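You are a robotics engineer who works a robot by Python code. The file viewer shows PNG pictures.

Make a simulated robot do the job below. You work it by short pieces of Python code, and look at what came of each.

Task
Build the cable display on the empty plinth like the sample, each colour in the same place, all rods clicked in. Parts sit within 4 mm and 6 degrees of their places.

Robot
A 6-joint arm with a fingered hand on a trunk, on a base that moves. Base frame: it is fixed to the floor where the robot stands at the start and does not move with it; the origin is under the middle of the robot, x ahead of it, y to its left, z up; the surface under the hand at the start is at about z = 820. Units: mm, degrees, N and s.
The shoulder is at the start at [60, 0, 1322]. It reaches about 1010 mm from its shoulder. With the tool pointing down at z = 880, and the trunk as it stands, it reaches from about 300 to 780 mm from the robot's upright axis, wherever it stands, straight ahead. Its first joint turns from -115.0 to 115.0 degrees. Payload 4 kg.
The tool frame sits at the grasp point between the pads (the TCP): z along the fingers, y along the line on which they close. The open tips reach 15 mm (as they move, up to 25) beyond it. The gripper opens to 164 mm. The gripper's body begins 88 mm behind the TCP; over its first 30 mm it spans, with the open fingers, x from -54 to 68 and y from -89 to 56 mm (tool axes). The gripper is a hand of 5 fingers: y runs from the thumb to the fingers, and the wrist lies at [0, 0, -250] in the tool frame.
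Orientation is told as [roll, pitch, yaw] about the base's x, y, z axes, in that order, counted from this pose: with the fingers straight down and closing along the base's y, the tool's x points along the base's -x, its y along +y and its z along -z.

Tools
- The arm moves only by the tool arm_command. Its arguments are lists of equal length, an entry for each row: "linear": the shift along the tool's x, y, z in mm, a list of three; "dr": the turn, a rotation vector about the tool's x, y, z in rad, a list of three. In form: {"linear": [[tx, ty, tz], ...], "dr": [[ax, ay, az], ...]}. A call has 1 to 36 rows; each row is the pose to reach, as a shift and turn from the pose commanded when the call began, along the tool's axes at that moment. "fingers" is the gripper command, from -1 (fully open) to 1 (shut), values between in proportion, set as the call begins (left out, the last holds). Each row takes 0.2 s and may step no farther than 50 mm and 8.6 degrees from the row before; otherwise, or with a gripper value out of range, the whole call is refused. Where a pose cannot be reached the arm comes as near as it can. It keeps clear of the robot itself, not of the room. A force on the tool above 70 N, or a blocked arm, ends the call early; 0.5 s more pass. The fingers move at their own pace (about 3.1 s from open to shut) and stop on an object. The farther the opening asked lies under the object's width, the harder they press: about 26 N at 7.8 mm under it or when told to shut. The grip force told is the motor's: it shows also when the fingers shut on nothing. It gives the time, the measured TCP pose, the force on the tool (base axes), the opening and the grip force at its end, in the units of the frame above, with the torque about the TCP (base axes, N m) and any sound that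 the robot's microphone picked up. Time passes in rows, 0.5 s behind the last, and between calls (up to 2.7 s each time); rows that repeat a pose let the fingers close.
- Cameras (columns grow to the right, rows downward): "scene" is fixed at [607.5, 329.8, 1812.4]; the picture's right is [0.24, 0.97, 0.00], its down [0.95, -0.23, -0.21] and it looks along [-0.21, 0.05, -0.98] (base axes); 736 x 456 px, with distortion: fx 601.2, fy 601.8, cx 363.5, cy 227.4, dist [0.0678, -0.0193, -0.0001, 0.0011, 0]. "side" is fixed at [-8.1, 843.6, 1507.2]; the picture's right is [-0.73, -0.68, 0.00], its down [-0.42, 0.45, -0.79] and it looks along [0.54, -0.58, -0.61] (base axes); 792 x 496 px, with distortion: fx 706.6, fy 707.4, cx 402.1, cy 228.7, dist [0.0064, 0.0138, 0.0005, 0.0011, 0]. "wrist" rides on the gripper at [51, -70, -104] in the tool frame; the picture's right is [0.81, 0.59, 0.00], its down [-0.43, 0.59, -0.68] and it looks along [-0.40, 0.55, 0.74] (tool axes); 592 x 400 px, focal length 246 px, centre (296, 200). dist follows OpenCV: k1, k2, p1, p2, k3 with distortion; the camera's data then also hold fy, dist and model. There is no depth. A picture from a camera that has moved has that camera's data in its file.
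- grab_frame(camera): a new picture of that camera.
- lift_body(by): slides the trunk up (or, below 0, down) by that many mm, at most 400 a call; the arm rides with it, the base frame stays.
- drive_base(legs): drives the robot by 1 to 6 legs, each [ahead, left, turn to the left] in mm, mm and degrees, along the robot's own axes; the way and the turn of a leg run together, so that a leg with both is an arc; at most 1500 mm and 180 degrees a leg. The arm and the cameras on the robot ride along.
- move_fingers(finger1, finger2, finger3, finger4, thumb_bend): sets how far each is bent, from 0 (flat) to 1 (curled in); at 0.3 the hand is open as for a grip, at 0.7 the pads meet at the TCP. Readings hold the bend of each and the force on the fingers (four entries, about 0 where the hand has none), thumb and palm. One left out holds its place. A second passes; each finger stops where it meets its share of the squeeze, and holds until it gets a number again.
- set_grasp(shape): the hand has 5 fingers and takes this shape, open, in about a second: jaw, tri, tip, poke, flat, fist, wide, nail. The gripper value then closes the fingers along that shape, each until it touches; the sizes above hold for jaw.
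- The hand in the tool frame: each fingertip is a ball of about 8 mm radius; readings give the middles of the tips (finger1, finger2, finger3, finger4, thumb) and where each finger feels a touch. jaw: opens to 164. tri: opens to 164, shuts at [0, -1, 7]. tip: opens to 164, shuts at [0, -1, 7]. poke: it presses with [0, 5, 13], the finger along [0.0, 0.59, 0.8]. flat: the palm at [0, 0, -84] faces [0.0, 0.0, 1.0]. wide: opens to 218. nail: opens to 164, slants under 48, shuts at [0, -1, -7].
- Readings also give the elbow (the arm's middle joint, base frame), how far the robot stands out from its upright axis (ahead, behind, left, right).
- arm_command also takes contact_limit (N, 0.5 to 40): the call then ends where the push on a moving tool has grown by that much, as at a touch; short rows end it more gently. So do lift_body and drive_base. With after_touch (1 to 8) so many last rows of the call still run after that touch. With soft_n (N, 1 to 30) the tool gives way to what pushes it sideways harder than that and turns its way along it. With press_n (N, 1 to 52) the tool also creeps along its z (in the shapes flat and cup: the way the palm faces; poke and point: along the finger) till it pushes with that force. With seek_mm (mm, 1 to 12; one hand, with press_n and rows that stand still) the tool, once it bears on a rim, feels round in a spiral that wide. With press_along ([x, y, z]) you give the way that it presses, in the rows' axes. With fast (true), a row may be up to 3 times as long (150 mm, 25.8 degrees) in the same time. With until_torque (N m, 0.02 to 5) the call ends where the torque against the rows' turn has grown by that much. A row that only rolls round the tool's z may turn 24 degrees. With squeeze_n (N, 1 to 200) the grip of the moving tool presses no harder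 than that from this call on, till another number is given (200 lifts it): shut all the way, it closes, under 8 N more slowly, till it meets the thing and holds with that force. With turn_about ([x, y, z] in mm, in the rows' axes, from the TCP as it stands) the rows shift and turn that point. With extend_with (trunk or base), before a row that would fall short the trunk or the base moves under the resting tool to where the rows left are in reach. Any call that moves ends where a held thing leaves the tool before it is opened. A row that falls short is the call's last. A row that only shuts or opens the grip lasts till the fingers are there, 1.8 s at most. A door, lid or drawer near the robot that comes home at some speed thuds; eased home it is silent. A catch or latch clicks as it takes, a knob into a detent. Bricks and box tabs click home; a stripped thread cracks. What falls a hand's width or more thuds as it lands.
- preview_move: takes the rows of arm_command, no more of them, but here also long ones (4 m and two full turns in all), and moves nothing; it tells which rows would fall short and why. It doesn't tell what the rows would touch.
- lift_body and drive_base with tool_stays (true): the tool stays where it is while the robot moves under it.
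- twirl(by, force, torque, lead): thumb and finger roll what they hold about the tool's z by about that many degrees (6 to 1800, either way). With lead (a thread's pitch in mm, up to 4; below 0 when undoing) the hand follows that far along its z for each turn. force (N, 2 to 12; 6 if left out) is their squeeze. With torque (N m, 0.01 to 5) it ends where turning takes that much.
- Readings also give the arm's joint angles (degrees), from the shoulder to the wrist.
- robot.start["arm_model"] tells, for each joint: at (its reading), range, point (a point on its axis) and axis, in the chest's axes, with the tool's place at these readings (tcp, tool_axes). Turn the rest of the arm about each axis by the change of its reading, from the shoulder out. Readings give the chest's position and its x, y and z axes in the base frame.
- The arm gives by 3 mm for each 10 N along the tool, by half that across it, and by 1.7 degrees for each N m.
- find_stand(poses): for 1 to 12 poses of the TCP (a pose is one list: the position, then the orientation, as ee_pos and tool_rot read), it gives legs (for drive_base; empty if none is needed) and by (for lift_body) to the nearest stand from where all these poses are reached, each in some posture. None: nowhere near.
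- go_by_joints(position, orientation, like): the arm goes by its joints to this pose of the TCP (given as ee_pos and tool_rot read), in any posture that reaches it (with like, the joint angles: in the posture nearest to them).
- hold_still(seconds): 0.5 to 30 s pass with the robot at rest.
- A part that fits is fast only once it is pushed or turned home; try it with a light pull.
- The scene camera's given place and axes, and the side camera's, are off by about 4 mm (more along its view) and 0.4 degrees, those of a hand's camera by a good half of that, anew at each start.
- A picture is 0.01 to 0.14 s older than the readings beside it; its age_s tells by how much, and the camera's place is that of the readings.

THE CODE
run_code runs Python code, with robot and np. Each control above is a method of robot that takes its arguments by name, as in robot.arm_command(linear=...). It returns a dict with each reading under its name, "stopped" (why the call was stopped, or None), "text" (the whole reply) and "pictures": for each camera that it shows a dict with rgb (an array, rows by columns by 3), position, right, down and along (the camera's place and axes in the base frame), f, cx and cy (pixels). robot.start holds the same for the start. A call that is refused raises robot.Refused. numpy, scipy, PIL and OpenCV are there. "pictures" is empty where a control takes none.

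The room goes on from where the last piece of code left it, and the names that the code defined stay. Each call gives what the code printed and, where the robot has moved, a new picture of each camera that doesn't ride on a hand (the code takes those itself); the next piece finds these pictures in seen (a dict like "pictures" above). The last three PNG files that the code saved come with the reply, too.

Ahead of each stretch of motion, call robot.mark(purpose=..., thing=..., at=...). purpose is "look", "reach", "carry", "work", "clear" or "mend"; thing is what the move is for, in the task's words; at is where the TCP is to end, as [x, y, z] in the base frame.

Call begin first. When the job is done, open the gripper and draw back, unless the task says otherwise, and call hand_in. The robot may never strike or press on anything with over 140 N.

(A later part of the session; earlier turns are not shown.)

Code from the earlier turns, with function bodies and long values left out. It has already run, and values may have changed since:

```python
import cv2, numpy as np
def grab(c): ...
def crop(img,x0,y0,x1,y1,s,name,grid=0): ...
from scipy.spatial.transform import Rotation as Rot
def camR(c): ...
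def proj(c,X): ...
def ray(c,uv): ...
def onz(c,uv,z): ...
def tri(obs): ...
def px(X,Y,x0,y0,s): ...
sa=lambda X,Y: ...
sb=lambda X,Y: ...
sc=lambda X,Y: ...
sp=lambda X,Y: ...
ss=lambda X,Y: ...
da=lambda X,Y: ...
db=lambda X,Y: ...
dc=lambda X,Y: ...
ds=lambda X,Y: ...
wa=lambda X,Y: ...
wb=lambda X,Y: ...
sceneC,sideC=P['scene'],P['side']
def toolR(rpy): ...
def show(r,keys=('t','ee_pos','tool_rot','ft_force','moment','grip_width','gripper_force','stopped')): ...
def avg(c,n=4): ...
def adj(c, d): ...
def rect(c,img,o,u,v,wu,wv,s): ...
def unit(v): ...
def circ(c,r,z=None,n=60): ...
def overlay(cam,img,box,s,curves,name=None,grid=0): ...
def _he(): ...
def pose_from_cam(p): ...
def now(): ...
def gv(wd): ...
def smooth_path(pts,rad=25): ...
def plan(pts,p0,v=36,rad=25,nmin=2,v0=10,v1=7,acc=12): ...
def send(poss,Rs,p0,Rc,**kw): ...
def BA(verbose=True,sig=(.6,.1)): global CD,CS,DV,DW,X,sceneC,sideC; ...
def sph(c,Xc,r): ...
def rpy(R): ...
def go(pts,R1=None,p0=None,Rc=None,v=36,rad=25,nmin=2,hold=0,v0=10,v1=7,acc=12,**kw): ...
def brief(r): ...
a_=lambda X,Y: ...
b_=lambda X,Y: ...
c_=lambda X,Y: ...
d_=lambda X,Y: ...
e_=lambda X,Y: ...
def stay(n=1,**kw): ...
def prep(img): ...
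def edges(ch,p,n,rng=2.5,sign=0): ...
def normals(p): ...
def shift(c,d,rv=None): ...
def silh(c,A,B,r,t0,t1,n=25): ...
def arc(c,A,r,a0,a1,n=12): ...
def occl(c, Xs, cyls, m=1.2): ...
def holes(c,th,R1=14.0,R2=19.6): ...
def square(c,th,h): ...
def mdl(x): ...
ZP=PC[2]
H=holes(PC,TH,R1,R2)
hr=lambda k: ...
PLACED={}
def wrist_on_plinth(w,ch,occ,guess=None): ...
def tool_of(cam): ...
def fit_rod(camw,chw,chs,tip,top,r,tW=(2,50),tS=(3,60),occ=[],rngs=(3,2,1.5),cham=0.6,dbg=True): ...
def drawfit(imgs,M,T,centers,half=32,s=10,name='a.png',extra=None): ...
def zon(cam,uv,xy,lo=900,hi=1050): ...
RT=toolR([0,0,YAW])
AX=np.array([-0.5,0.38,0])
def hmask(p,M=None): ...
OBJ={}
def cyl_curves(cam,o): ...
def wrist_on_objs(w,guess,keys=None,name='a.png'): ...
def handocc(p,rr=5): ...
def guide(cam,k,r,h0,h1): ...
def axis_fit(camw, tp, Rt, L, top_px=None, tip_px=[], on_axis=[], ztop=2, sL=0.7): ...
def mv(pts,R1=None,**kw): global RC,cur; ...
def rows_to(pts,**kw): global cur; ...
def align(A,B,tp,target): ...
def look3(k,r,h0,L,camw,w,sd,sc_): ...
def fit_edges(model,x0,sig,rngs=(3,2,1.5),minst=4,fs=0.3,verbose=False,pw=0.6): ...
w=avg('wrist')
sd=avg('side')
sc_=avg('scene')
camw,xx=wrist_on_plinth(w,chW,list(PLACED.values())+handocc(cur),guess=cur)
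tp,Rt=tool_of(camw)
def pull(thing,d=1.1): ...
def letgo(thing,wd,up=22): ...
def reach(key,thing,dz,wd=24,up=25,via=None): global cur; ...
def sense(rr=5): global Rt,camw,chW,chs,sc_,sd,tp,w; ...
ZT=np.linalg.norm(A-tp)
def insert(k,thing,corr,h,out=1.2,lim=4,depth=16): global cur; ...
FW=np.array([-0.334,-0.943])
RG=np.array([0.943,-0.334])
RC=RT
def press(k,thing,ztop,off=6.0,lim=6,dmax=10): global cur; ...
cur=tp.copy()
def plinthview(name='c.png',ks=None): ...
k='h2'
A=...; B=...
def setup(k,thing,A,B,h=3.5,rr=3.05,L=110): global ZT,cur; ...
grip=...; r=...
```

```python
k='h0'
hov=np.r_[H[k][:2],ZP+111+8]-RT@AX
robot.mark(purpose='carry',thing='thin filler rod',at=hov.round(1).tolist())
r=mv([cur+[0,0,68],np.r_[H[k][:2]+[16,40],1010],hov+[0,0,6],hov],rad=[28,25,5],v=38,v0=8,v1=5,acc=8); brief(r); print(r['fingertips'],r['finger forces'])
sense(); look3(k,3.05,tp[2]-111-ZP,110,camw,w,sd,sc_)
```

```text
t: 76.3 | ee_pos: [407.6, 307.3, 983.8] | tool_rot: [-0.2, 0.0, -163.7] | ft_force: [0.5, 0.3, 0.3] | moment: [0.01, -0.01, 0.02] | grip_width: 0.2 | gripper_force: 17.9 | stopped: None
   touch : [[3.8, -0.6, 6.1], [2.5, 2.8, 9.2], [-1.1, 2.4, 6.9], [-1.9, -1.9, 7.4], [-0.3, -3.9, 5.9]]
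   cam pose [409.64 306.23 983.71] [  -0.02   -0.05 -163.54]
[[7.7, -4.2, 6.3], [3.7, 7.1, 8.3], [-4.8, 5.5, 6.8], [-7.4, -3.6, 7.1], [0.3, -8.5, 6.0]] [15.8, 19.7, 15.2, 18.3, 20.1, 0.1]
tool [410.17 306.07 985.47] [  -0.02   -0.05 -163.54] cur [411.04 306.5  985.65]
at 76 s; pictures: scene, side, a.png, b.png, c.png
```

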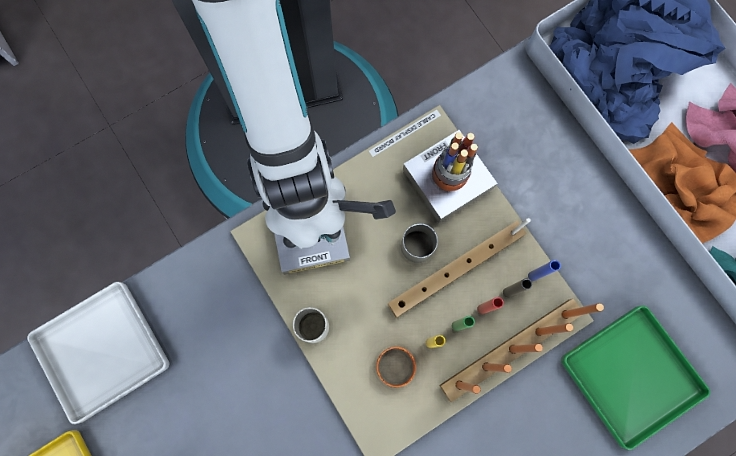

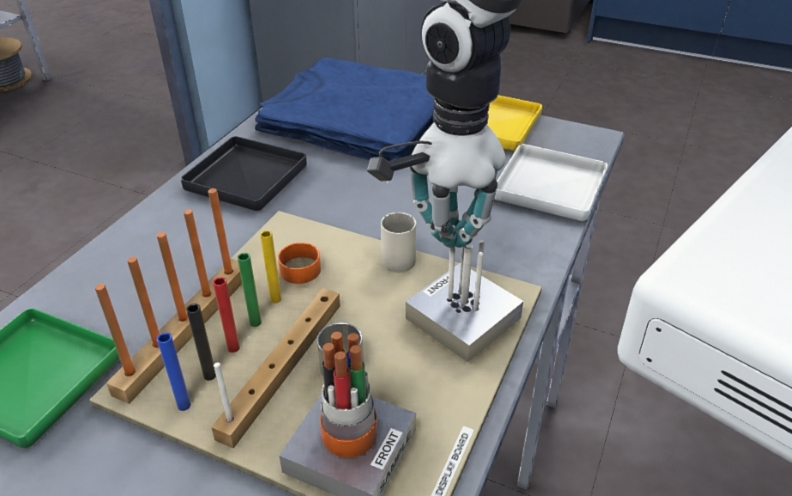

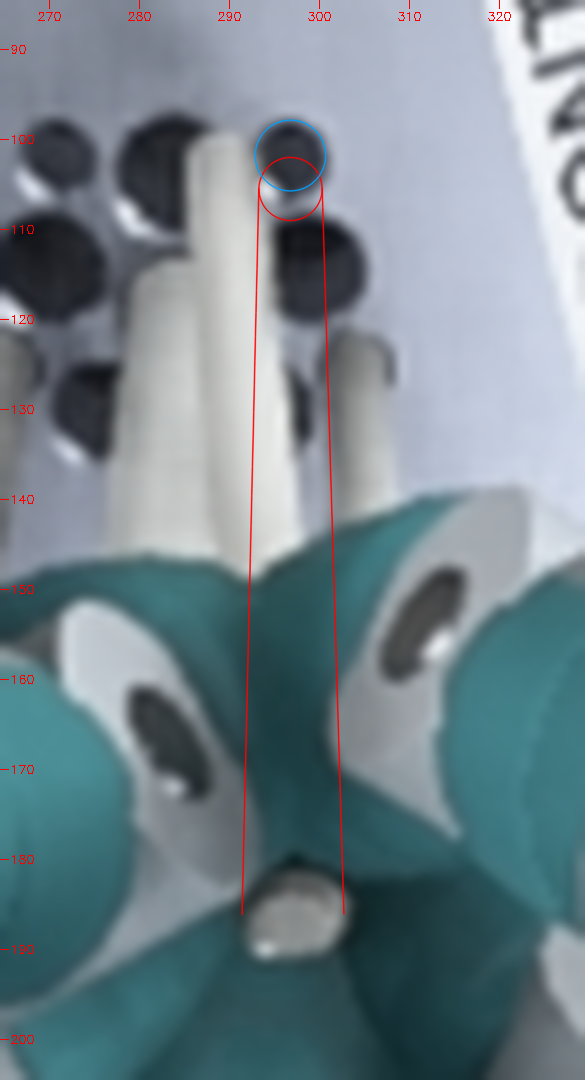

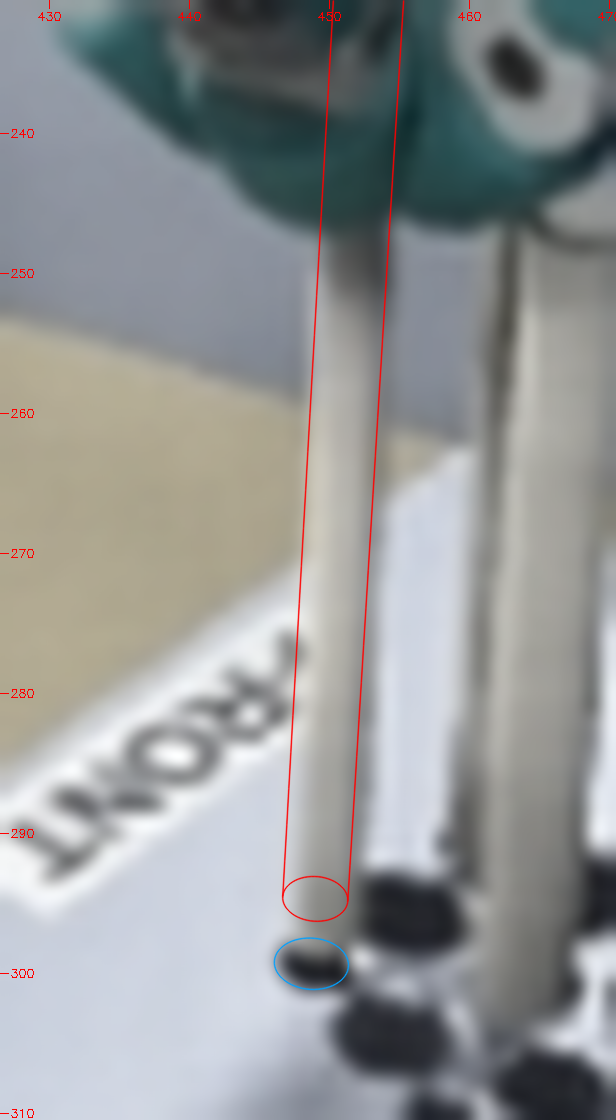

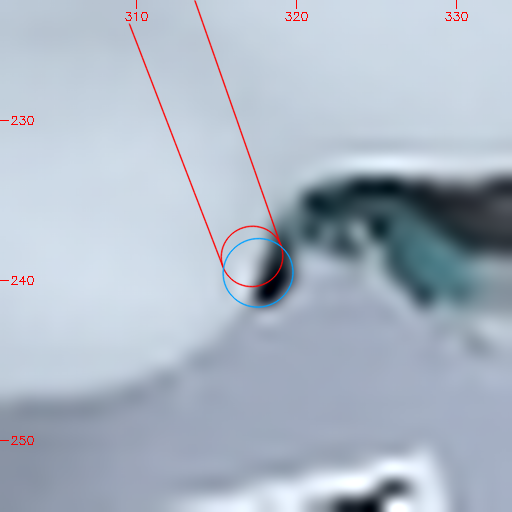

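```python
A,B=axis_fit(camw,tp,Rt,110,(297.3,187.0),[(camw,(288.8,101.7),.3),(sideC,(449.8,297.5),.3)],[(camw,(292.9,140),.25),(sideC,(450.9,280),.3),(sideC,(451.5,255),.3)],ztop=0.5)
print('tip-hole',A-H[k],'top-hole',B-H[k],'top in tool',Rt.T@(B-tp),'tip in tool',Rt.T@(A-tp))
setup(k,'thin filler rod',A,B,h=4)
```

```text
res [-0.64  1.22  0.11  0.06  0.2   0.2   0.45  1.59 -1.19  1.74 -0.83  1.77 -0.49] sd [0.19 0.27 0.48 0.18 0.38 0.48]
tip-hole [-5.21  5.39  8.97] top-hole [  0.09  -0.24 118.25] top in tool [0.48 0.47 0.58] tip in tool [ -2.92  -6.39 109.86]
move [-0.11  0.26 -4.74] 110.08147597760461
t: 76.9 | ee_pos: [410.0, 306.9, 979.1] | tool_rot: [3.1, 1.9, -163.6] | ft_force: [-0.1, 0.1, -0.6] | moment: [0.03, 0.0, 0.01] | grip_width: 0.2 | gripper_force: 18.1 | stopped: None
   touch : [[4.2, -1.4, 6.2], [1.6, 3.1, 8.5], [-0.9, 2.1, 8.0], [-1.9, -2.3, 7.1], [0.3, -2.4, 6.7]]
   cam pose [409.71 307.99 978.83] [   3.29    1.92 -163.61]
tool [410.38 306.88 980.85] [   3.29    1.92 -163.59] cur [410.06 306.33 980.73]
tip height 4.121843395491965
at 77 s; pictures: scene, side, a.png, b.png, c.png
```

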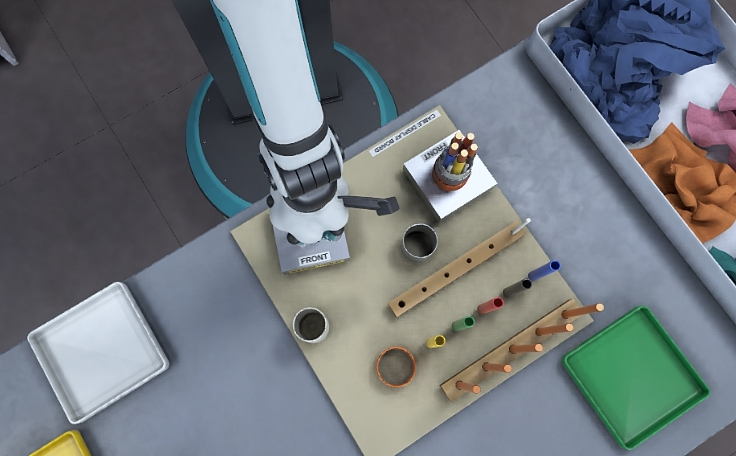

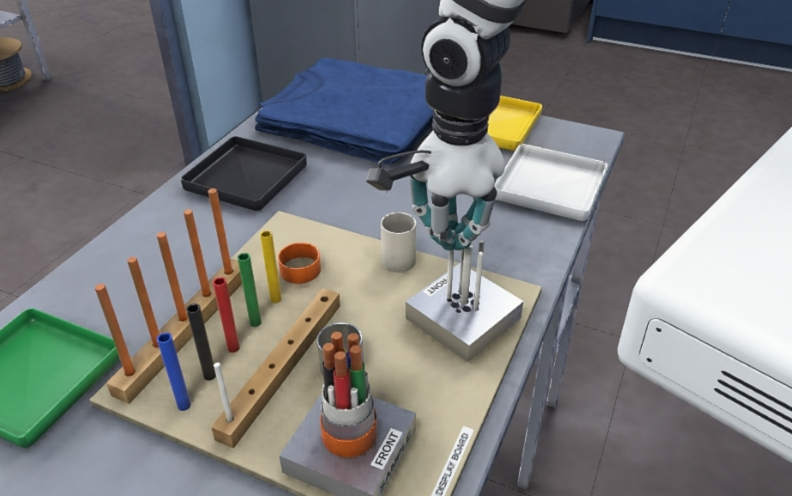

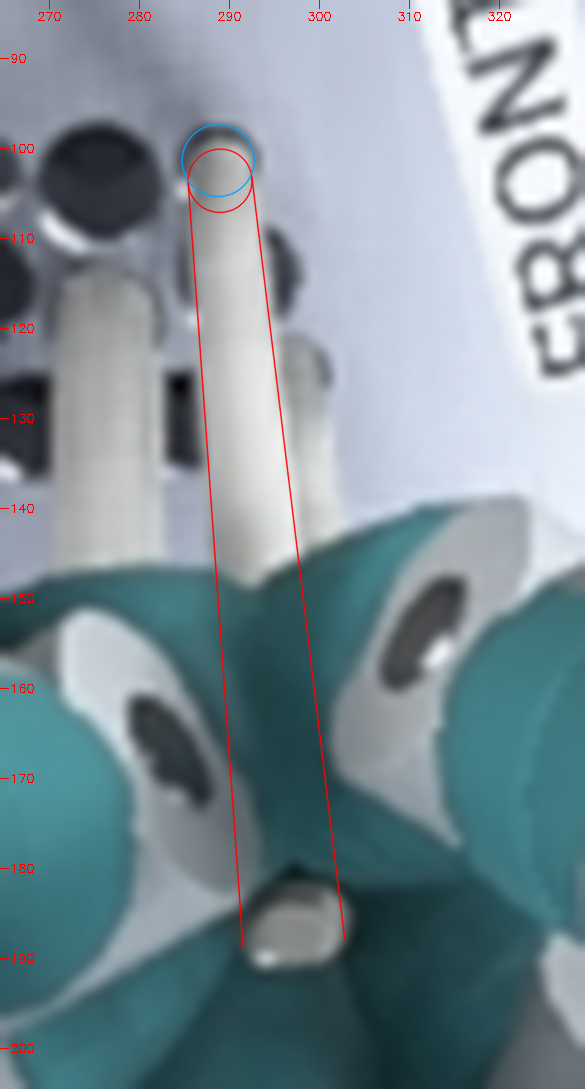

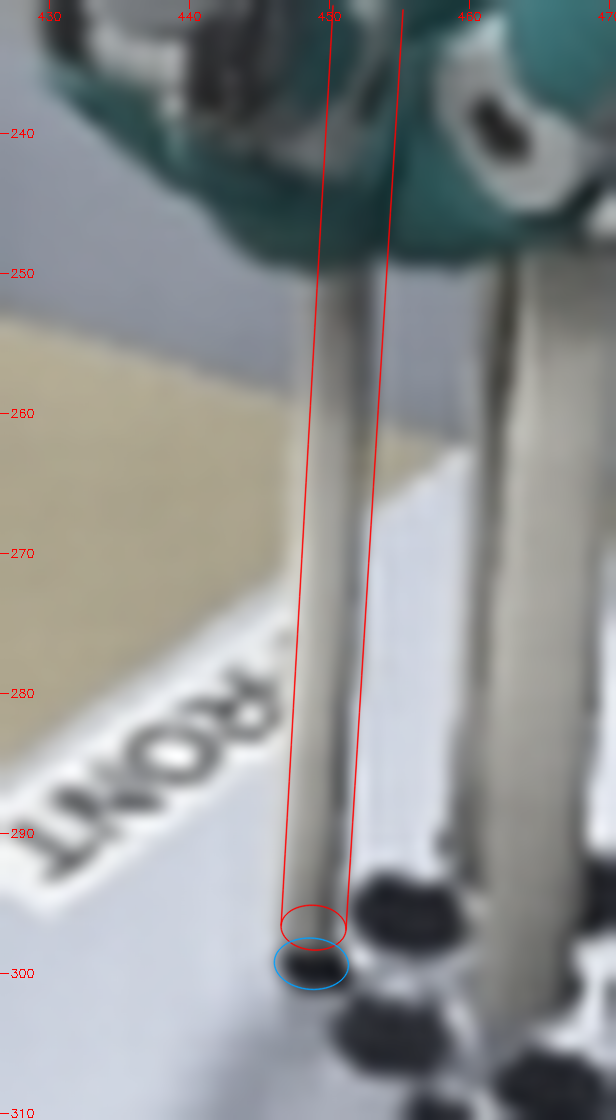

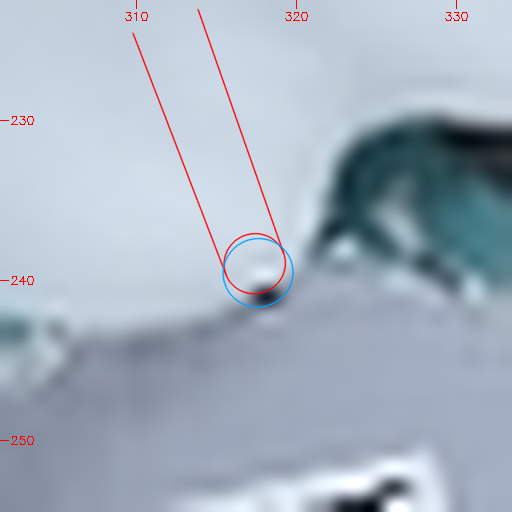

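```python
def release_press(k,thing,ztop,wd,rise):
    global cur,RC
    up=np.r_[(H[k]-RT@AX)[:2],ztop+rise]
    robot.mark(purpose='work',thing=thing,at=up.round(1).tolist())
    dz=up[2]-cur[2]
    pts=[cur,cur+[0,0,dz*.2],cur+[0,0,dz*.6],up]; rv=Rot.from_matrix(RC.T@RT).as_rotvec()
    r=send(pts,[RC@Rot.from_rotvec(rv*f).as_matrix() for f in (0,0.1,.5,1)],cur,RC,fingers=gv(wd),squeeze_n=200); cur=up; RC=RT; brief(r)
    sense(); cur=tp.copy()
r=insert(k,'thin filler rod',1.0*FW,tp[2]-ZT-ZP,out=0.6)
look3(k,3.05,0,94,camw,w,sd,sc_)
if 'snap' in str(r.get('heard')): r=pull('thin filler rod')
```

```text
STOPPED stopped in row 13: the force on the tool changed by as much as was asked; the commanded pose now lies on the row's line, as far along as the tool got
t: 80.1 | ee_pos: [408.2, 307.3, 959.7] | tool_rot: [3.2, 1.8, -163.7] | ft_force: [1.3, -0.7, 1.6] | moment: [-0.08, 0.01, 0.02] | grip_width: 0.2 | gripper_force: 26.1 | stopped: stopped in row 13: the force on the tool changed by as much as was asked; the commanded pose now lies on the row's line, as far along as the tool got
   touch : [[3.7, -1.0, 7.1], [1.7, 3.1, 8.5], [-1.4, 2.4, 6.1], [-2.2, -1.8, 6.3], [0.3, -2.6, 6.4]]
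   stopped in row 13 : the force on the tool changed by as much as was asked; the commanded pose now lies on the row's line, as far along as the tool got
   cam pose [410.18 305.37 960.2 ] [   3.33    1.91 -163.5 ]
[23.1, 27.7, 24.5, 24.7, 26.2, 0.0]
tool [410.72 306.16 961.63] [   3.34    1.91 -163.49] cur [410.54 306.27 960.6 ]
went down 19.220479013331328 of 20.121843395491965
at 80 s; pictures: scene, side, a.png, b.png, c.png
```

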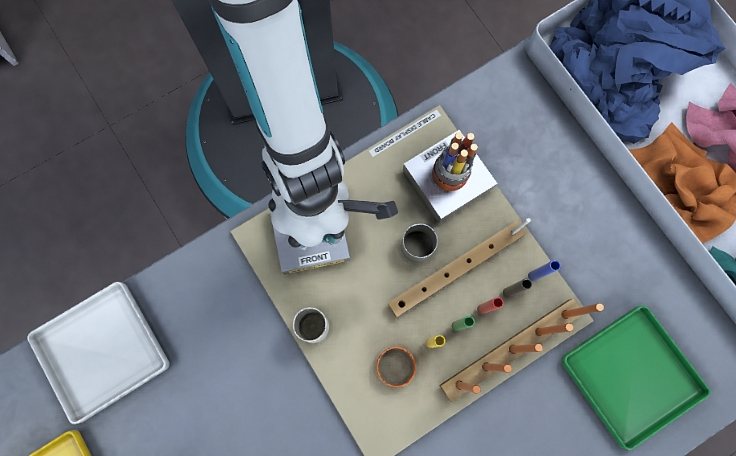

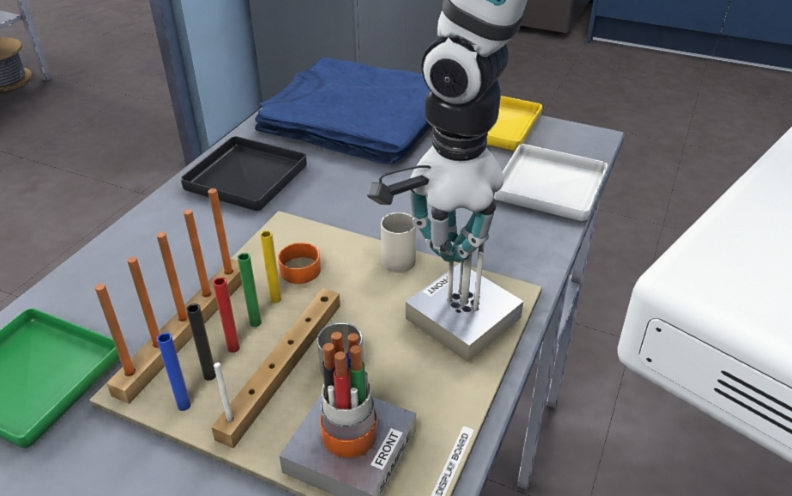

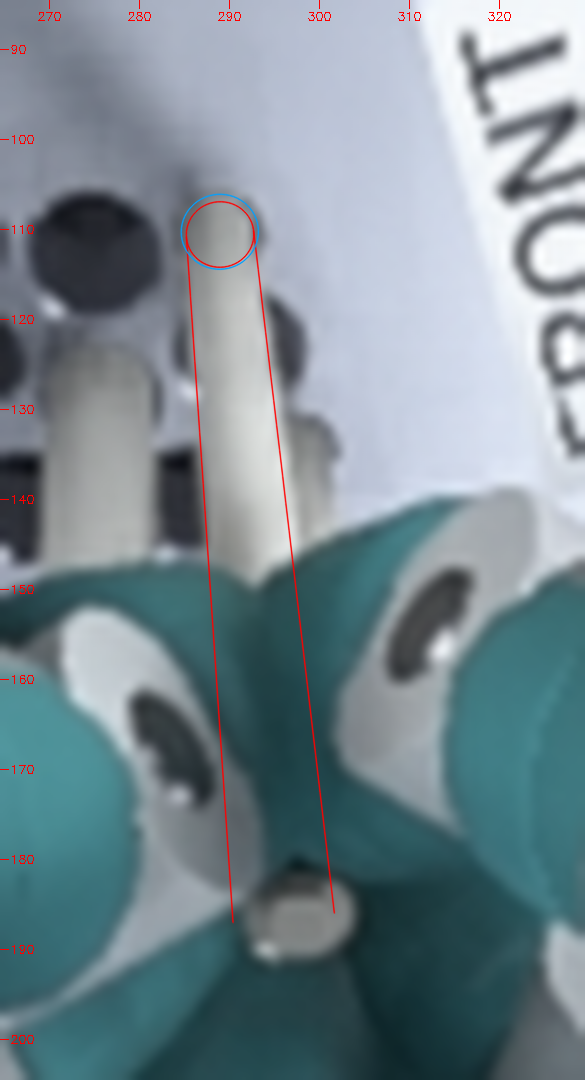

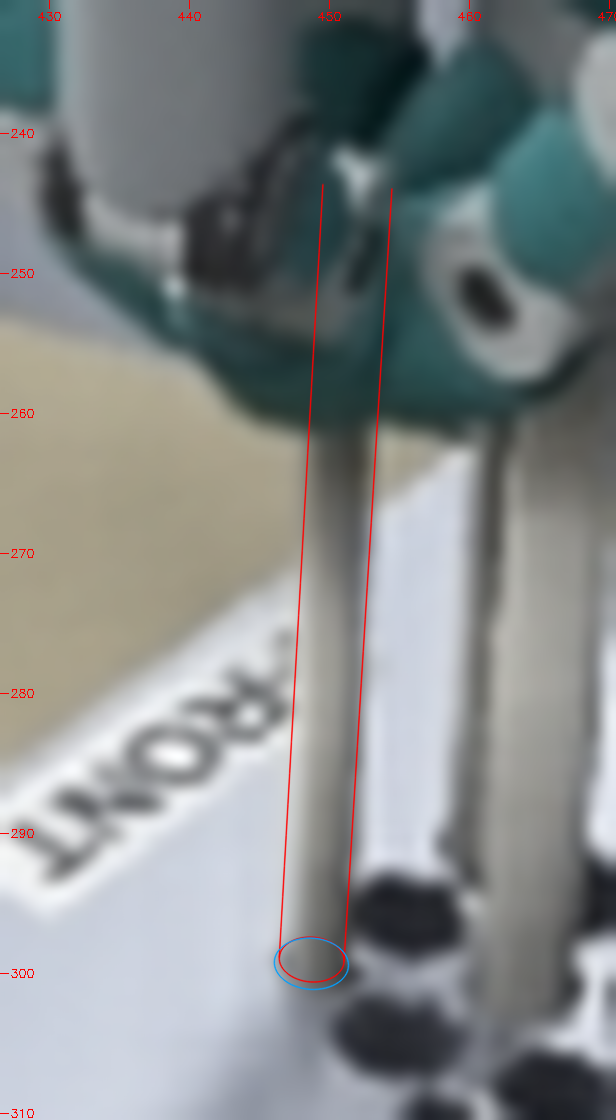

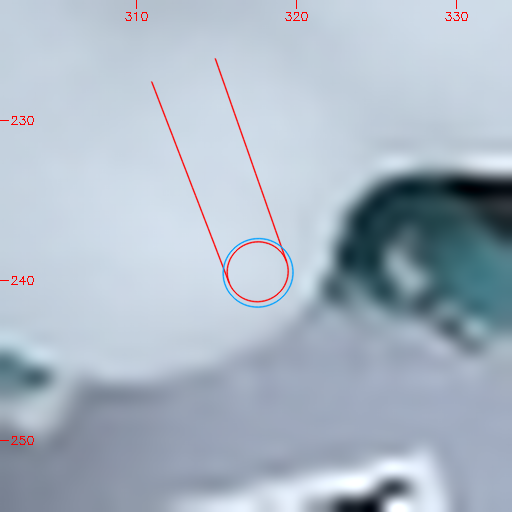

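```python
def home(thing,lim=9):
    global cur
    robot.mark(purpose='work',thing=thing,at=(cur+[0,0,-1]).round(1).tolist())
    r=rows_to([cur+[0,0,-d] for d in (1.2,2.4,3.6,4.8)],contact_limit=lim); brief(r); print(r['finger forces'])
    sense(); cur=tp.copy(); return r
r=home('thin filler rod')
if 'snap' in str(r.get('heard')):
    r=pull('thin filler rod',1.1+max(r['ft_force'][2],0)*0.3)
```

```text
STOPPED stopped in row 4: the force on the tool changed by as much as was asked; the commanded pose now lies on the row's line, as far along as the tool got
t: 81.6 | ee_pos: [408.9, 306.8, 957.8] | tool_rot: [3.3, 1.8, -163.8] | ft_force: [2.2, 0.4, 1.6] | moment: [-0.07, -0.05, 0.01] | grip_width: 0.6 | gripper_force: 26.6 | stopped: stopped in row 4: the force on the tool changed by as much as was asked; the commanded pose now lies on the row's line, as far along as the tool got
   touch : [[3.8, -1.7, 6.0], [2.9, 3.2, 8.7], [-2.7, 3.7, 6.0], [-1.8, -1.9, 7.3], [-0.4, -4.0, 6.2]]
   heard : snap
   stopped in row 4 : the force on the tool changed by as much as was asked; the commanded pose now lies on the row's line, as far along as the tool got
   cam pose [409.81 306.71 958.88] [   3.44    1.74 -163.52]
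[24.6, 27.8, 28.4, 29.4, 28.9, 0.1]
tool [410.42 306.17 960.09] [   3.44    1.74 -163.52] cur [410.72 306.16 959.05]
PULL force 1.6 -> [1.1, -0.3, -4.2] None None
at 82 s; pictures: scene, side
```

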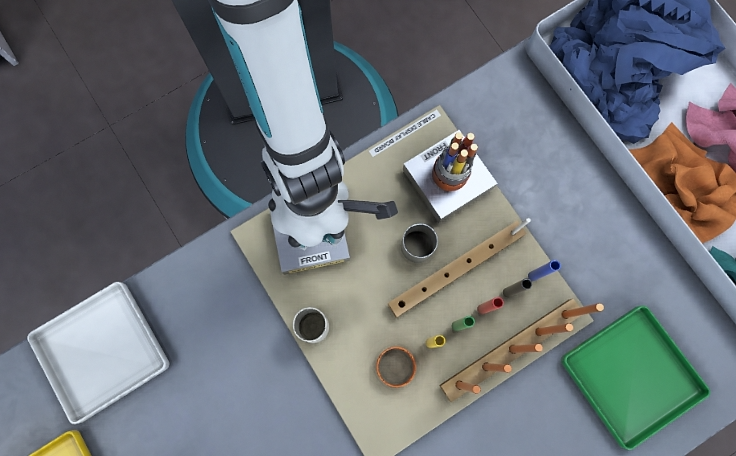

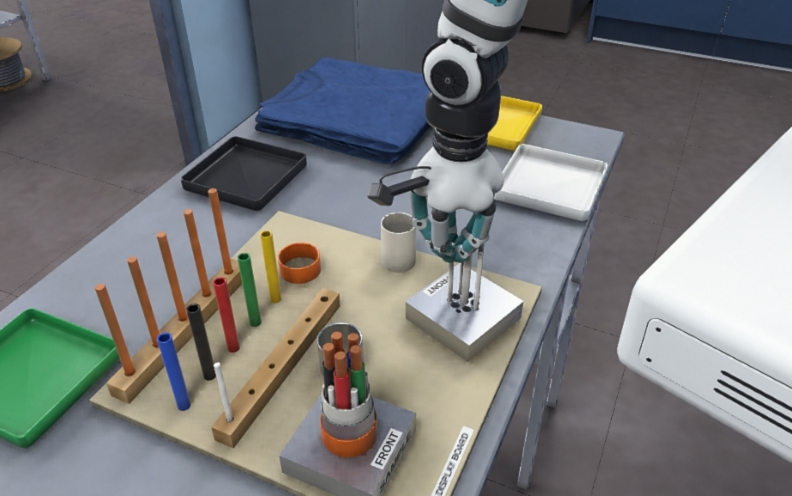

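```python
letgo('thin filler rod',9.0)
PLACED[k]=(H[k][0],H[k][1],ZP,ZP+94,3.05); OBJ.pop('w4')
e=reach('w5','thin filler rod',2.8)
r=grip('thin filler rod',e,2.8,1)
assert min(r['finger forces'][:5])>2
k='h1'
Bx=np.array([0,0.4,0.6]); Ax=np.array([-2.6,-5.5,110.3])
p1,Rf=align(RT@Ax,RT@Bx,np.zeros(3),H[k]+[0,0,6])
robot.mark(purpose='carry',thing='thin filler rod',at=p1.round(1).tolist())
r=mv([cur+[0,0,68],np.r_[H[k][:2]+[8,50],1008],p1+[0,0,6],p1],R1=Rf@RT,rad=[28,25,5],v=38,v0=8,v1=5,acc=8); brief(r); print(r['fingertips'],r['finger forces'])
sense(); look3(k,3.05,tp[2]-110.5-ZP,110,camw,w,sd,sc_)
```

```text
LET GO 8.3 [-0.3, 0.0, -0.3] None None
t: 88.1 | ee_pos: [470.9, 617.3, 951.1] | tool_rot: [-0.2, 0.0, -163.3] | ft_force: [0.5, 0.3, -0.3] | moment: [-0.02, 0.0, 0.01] | grip_width: 22.7 | gripper_force: 0.0 | stopped: None
   cam pose [471.26 616.16 951.87] [  -0.1     0.   -163.27]
rms 0.295
tool [471.61 616.34 951.53] [  -0.19   -0.03 -163.2 ] cur [472.37 615.22 950.48] top in tool [0.4  1.3  3.85]
GRIP 0.0 21.4 [7.0, 6.9, 5.3, 8.7, 6.6, 0.0] [[7.8, -1.7, 11.4], [5.0, 7.9, 9.7], [-5.7, 8.3, 8.9], [-8.2, -3.0, 11.5], [0.0, -8.0, 8.2]] [-0.1, -0.1, 0.3] [[3.4, -0.2, 10.7], [1.5, 4.5, 10.3], [-2.6, 3.0, 9.4], [-3.7, -1.3, 10.9], [-0.8, -3.0, 7.6]]
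t: 93.4 | ee_pos: [389.0, 314.0, 980.4] | tool_rot: [2.5, 1.2, -163.3] | ft_force: [0.1, 0.8, 0.7] | moment: [-0.04, 0.02, 0.01] | grip_width: 0.0 | gripper_force: 18.2 | stopped: None
   touch : [[3.7, -0.1, 6.9], [3.1, 2.7, 8.6], [-1.1, 3.8, 7.1], [-2.6, 0.0, 7.5], [0.4, -2.1, 7.4]]
   cam pose [388.9  313.62 982.11] [   2.56    1.29 -163.2 ]
[[9.5, -2.4, 7.1], [4.5, 9.1, 8.2], [-4.8, 7.3, 7.6], [-7.2, -1.8, 8.3], [-0.1, -7.0, 6.9]] [14.3, 19.5, 19.2, 20.7, 22.8, 0.1]
tool [390.04 313.91 982.61] [   2.56    1.29 -163.2 ] cur [388.94 314.03 983.12]
at 93 s; pictures: scene, side, a.png, b.png, c.png
```

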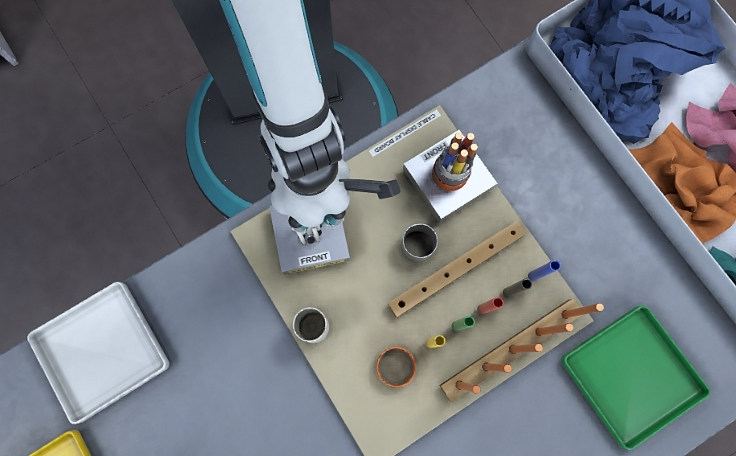

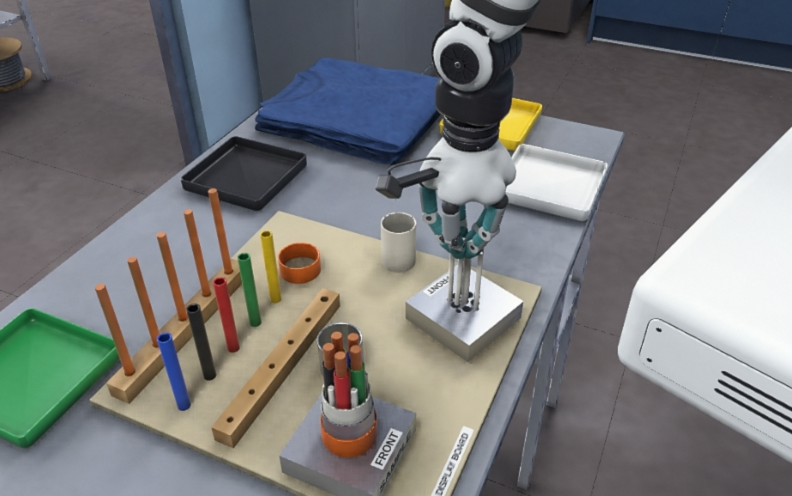

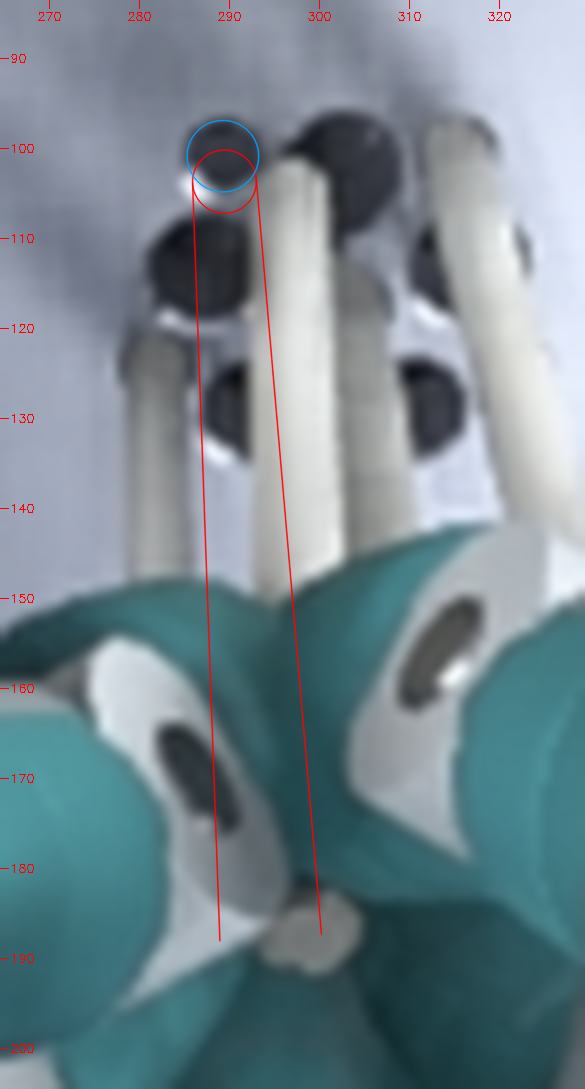

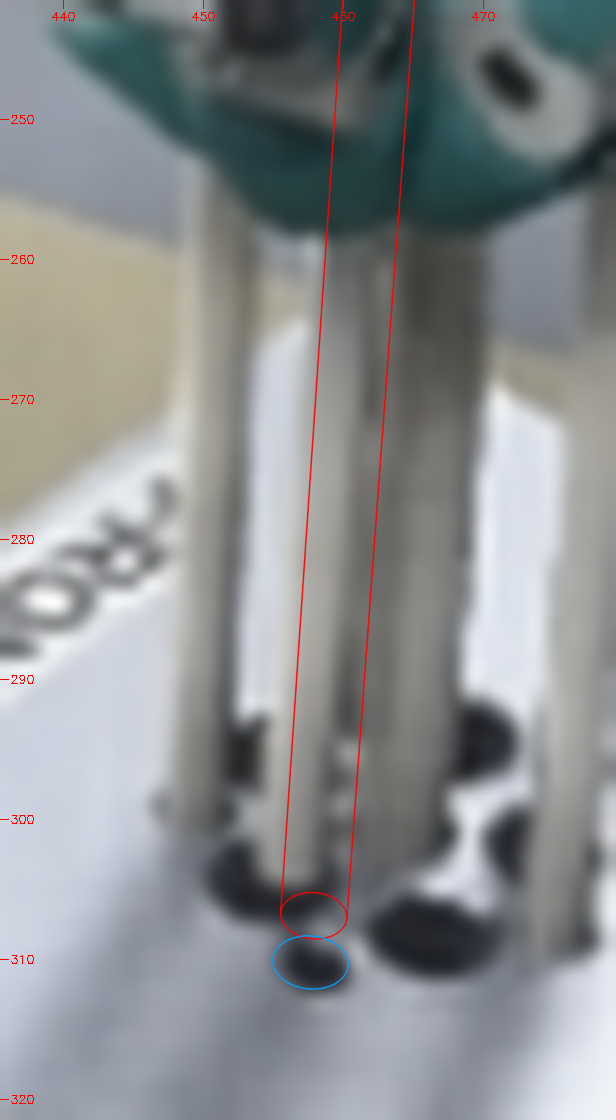

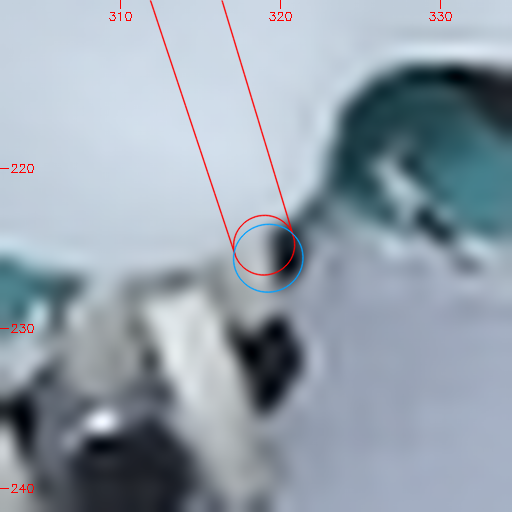

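```python
A,B=axis_fit(camw,tp,Rt,110,(298.7,187.3),[(camw,(297.3,103.3),.3),(sideC,(456.0,303.6),.3)],[(camw,(297.6,140),.25),(sideC,(456.8,295),.3),(sideC,(460.3,262),.4)],ztop=0.5)
print('tip-hole',A-H[k],'top-hole',B-H[k],'top in tool',Rt.T@(B-tp),'tip in tool',Rt.T@(A-tp))
setup(k,'thin filler rod',A,B,h=3.5)
```

```text
res [-0.03  1.1   1.56  0.86 -0.78  0.19 -0.58  1.74 -1.36  1.43  0.42  1.    1.21] sd [0.19 0.3  0.51 0.18 0.43 0.51]
tip-hole [ 6.1  -2.72  4.63] top-hole [  1.85  -1.22 114.52] top in tool [0.38 1.63 1.53] tip in tool [  1.55  -0.62 111.48]
move [-1.79  1.2  -0.99] 111.47639079966365
t: 94.1 | ee_pos: [386.4, 315.9, 979.1] | tool_rot: [1.6, -0.4, -163.3] | ft_force: [0.9, 0.0, -0.6] | moment: [0.0, 0.0, -0.01] | grip_width: 0.0 | gripper_force: 18.4 | stopped: None
   touch : [[4.2, 0.2, 6.9], [3.3, 4.7, 8.1], [-1.1, 4.1, 7.2], [-2.6, 0.0, 8.6], [0.4, -2.0, 7.4]]
   cam pose [387.32 315.8  981.41] [   1.82   -0.49 -163.26]
tool [388.25 314.99 981.85] [   1.82   -0.49 -163.26] cur [388.24 315.11 981.63]
tip height 3.7257887427209653
at 94 s; pictures: scene, side, a.png, b.png, c.png
```

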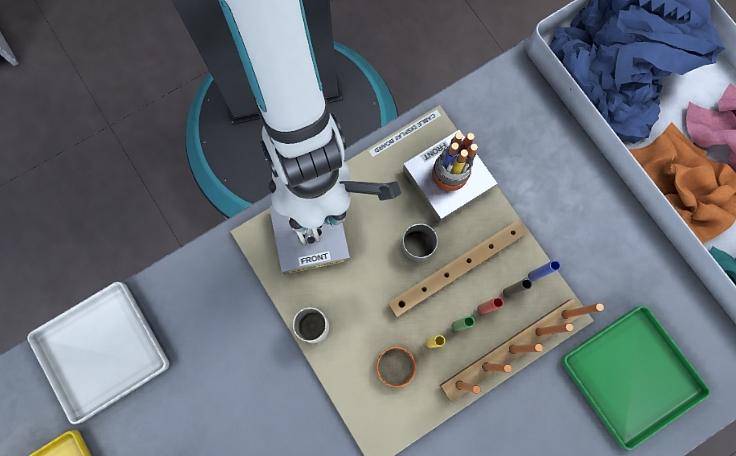

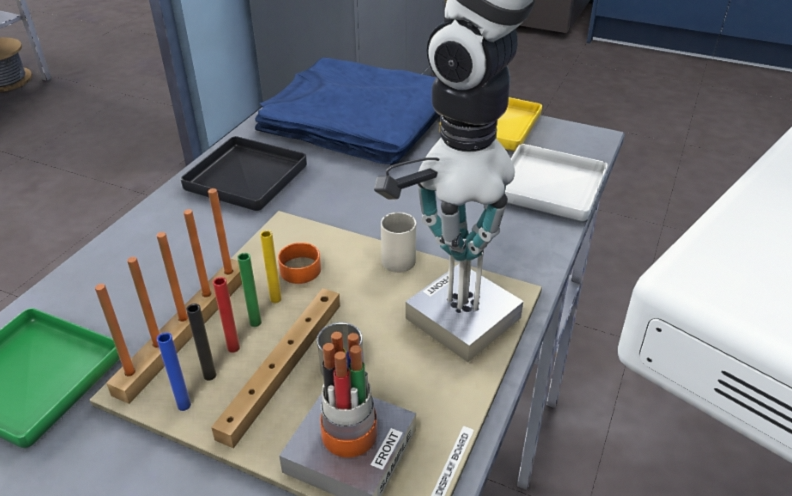

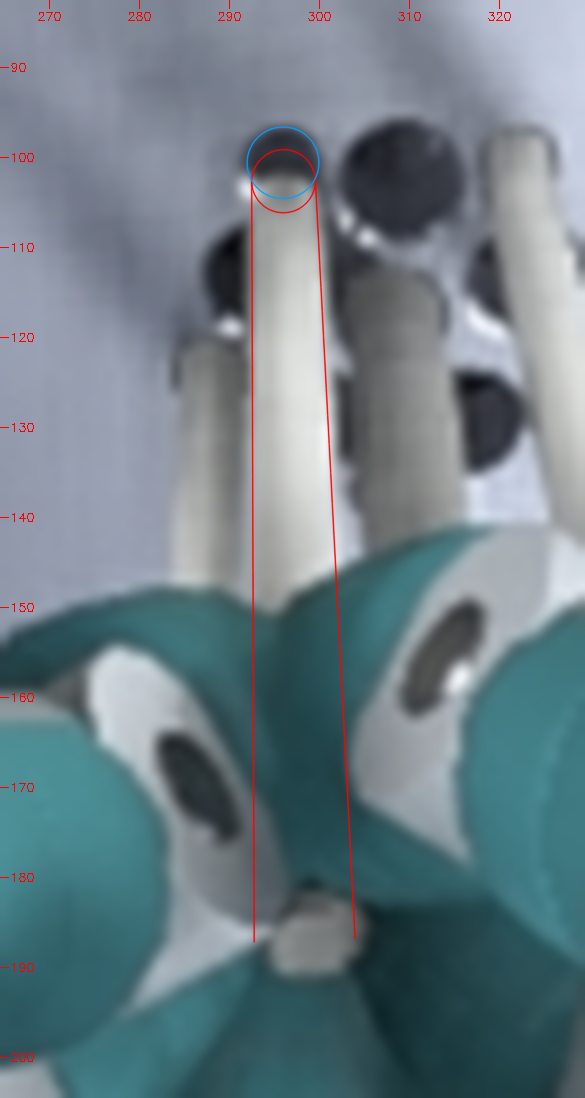

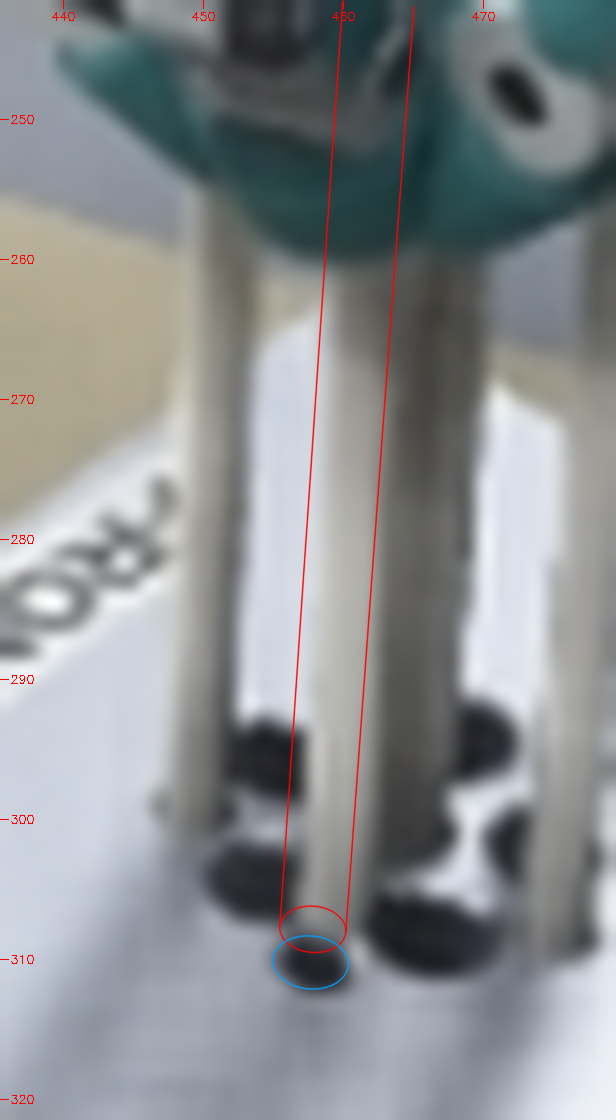

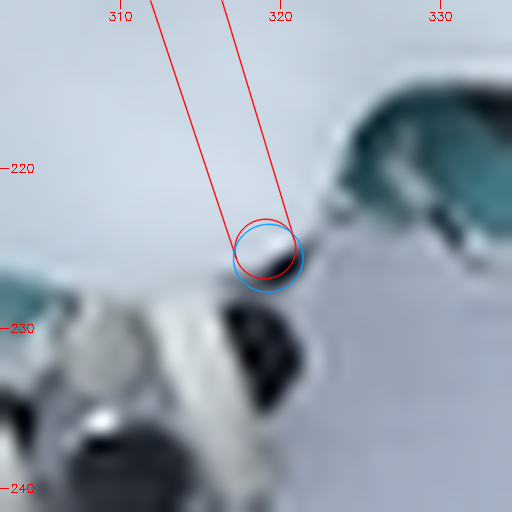

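```python
r=insert(k,'thin filler rod',-1.8*FW,tp[2]-ZT-ZP,out=0.8,lim=6)
look3(k,3.05,0,94,camw,w,sd,sc_)
if 'snap' in str(r.get('heard')): r=pull('thin filler rod',1.1+max(r['ft_force'][2],0)*0.3)
```

```text
STOPPED stopped in row 13: the force on the tool changed by as much as was asked; the commanded pose now lies on the row's line, as far along as the tool got
t: 97.4 | ee_pos: [387.4, 317.6, 959.1] | tool_rot: [1.7, -0.3, -163.4] | ft_force: [-1.2, -1.2, -1.9] | moment: [-0.02, -0.03, 0.0] | grip_width: 0.0 | gripper_force: 25.6 | stopped: stopped in row 13: the force on the tool changed by as much as was asked; the commanded pose now lies on the row's line, as far along as the tool got
   touch : [[5.1, -0.2, 7.7], [5.3, 5.4, 7.1], [-2.3, 5.0, 5.9], [-1.9, -0.9, 7.3], [-0.1, -2.2, 6.4]]
   heard : snap
   stopped in row 13 : the force on the tool changed by as much as was asked; the commanded pose now lies on the row's line, as far along as the tool got
   cam pose [387.29 317.39 960.65] [   1.87   -0.35 -163.26]
[19.8, 34.0, 30.5, 33.2, 30.9, 0.1]
tool [387.85 316.46 961.34] [   1.87   -0.36 -163.25] cur [388.63 317.46 960.63]
went down 20.511955149862047 of 19.725788742720965
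PULL force -1.9 -> [-0.2, -1.6, -4.0] None None
at 98 s; pictures: scene, side, a.png, b.png, c.png
```

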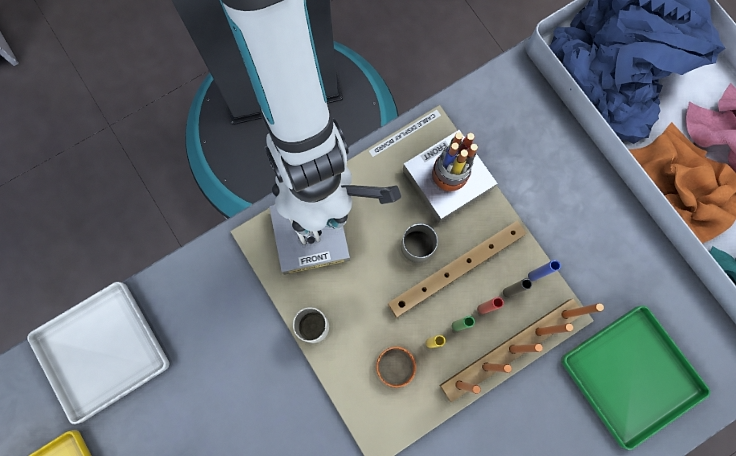

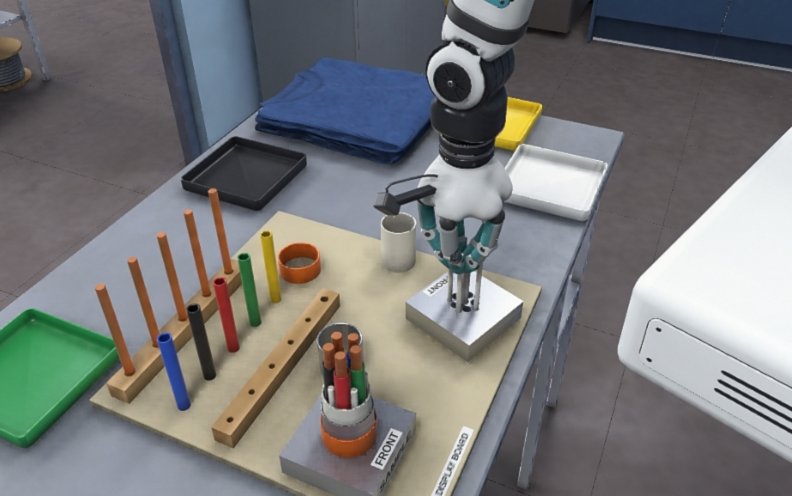

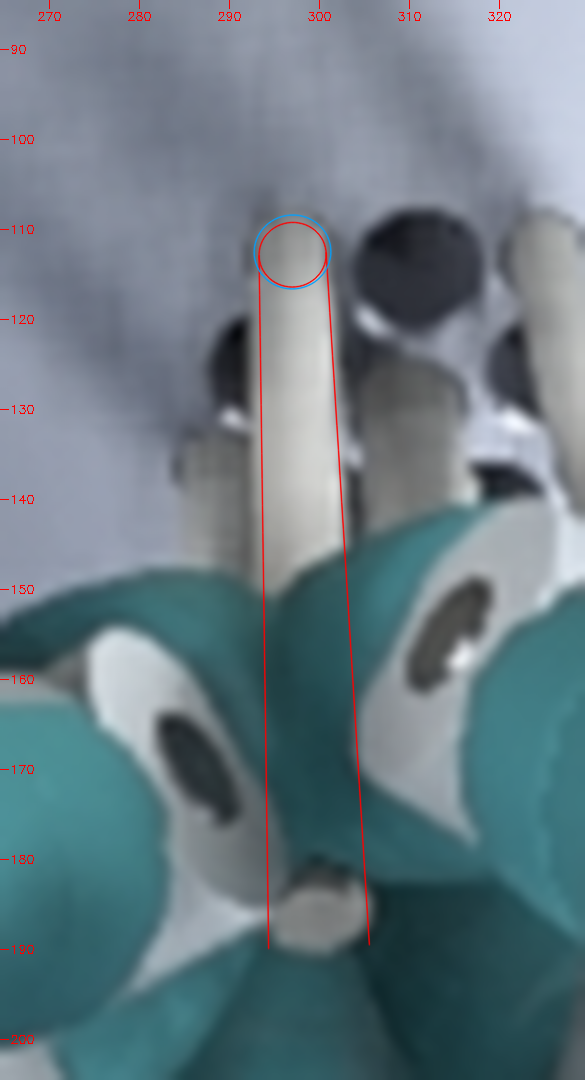

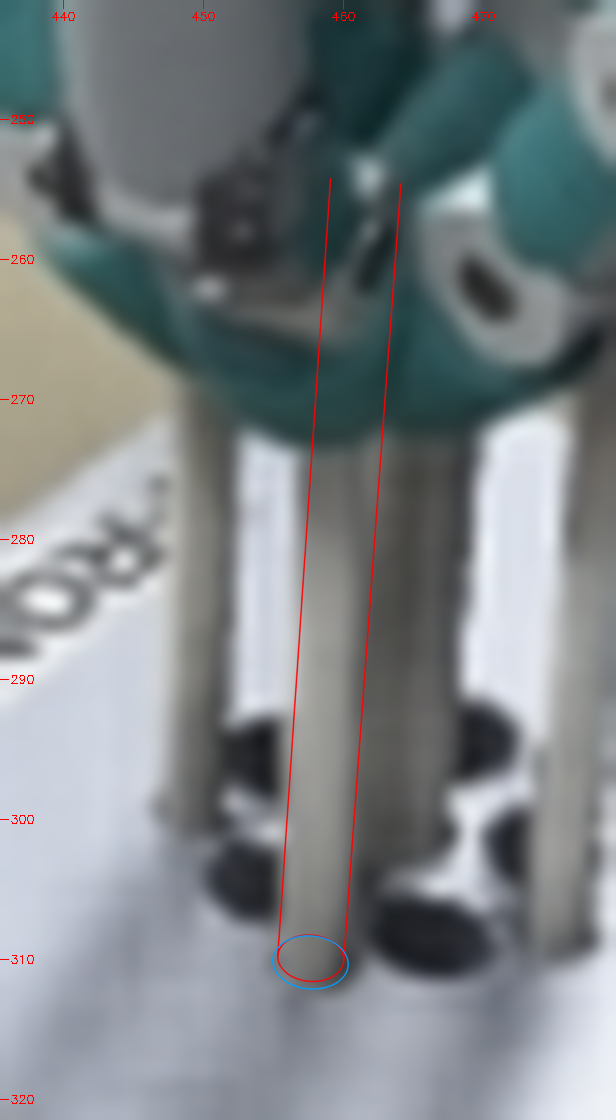

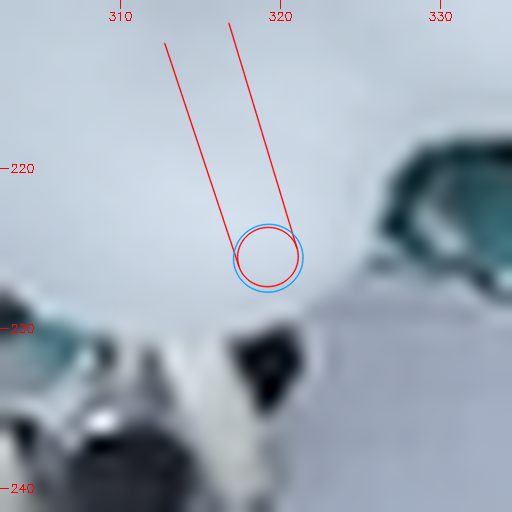

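```python
letgo('thin filler rod',9.0)
PLACED[k]=(H[k][0],H[k][1],ZP,ZP+94,3.05); OBJ.pop('w5')
g=OBJ['cu0']['B']
e=reach('cu0','copper rod',-3.0,wd=28,via=[np.r_[cur[:2],1022],g+[-8,-5,52]])
plinthview()
```

```text
LET GO 8.1 [-0.5, 0.1, -0.7] pop None
t: 104.3 | ee_pos: [680.8, 468.0, 989.2] | tool_rot: [-0.3, -0.3, -163.7] | ft_force: [-0.4, 0.8, -0.9] | moment: [0.01, -0.03, 0.03] | grip_width: 27.0 | gripper_force: 0.0 | stopped: None
   cam pose [683.07 468.34 990.62] [  -0.12   -0.08 -163.65]
rms 0.282
tool [682.07 468.33 990.42] [  -0.15   -0.08 -163.58] cur [680.98 467.2  990.32] top in tool [-1.37  0.78 -2.9 ]
at 104 s; pictures: scene, side, a.png, b.png, c.png
```

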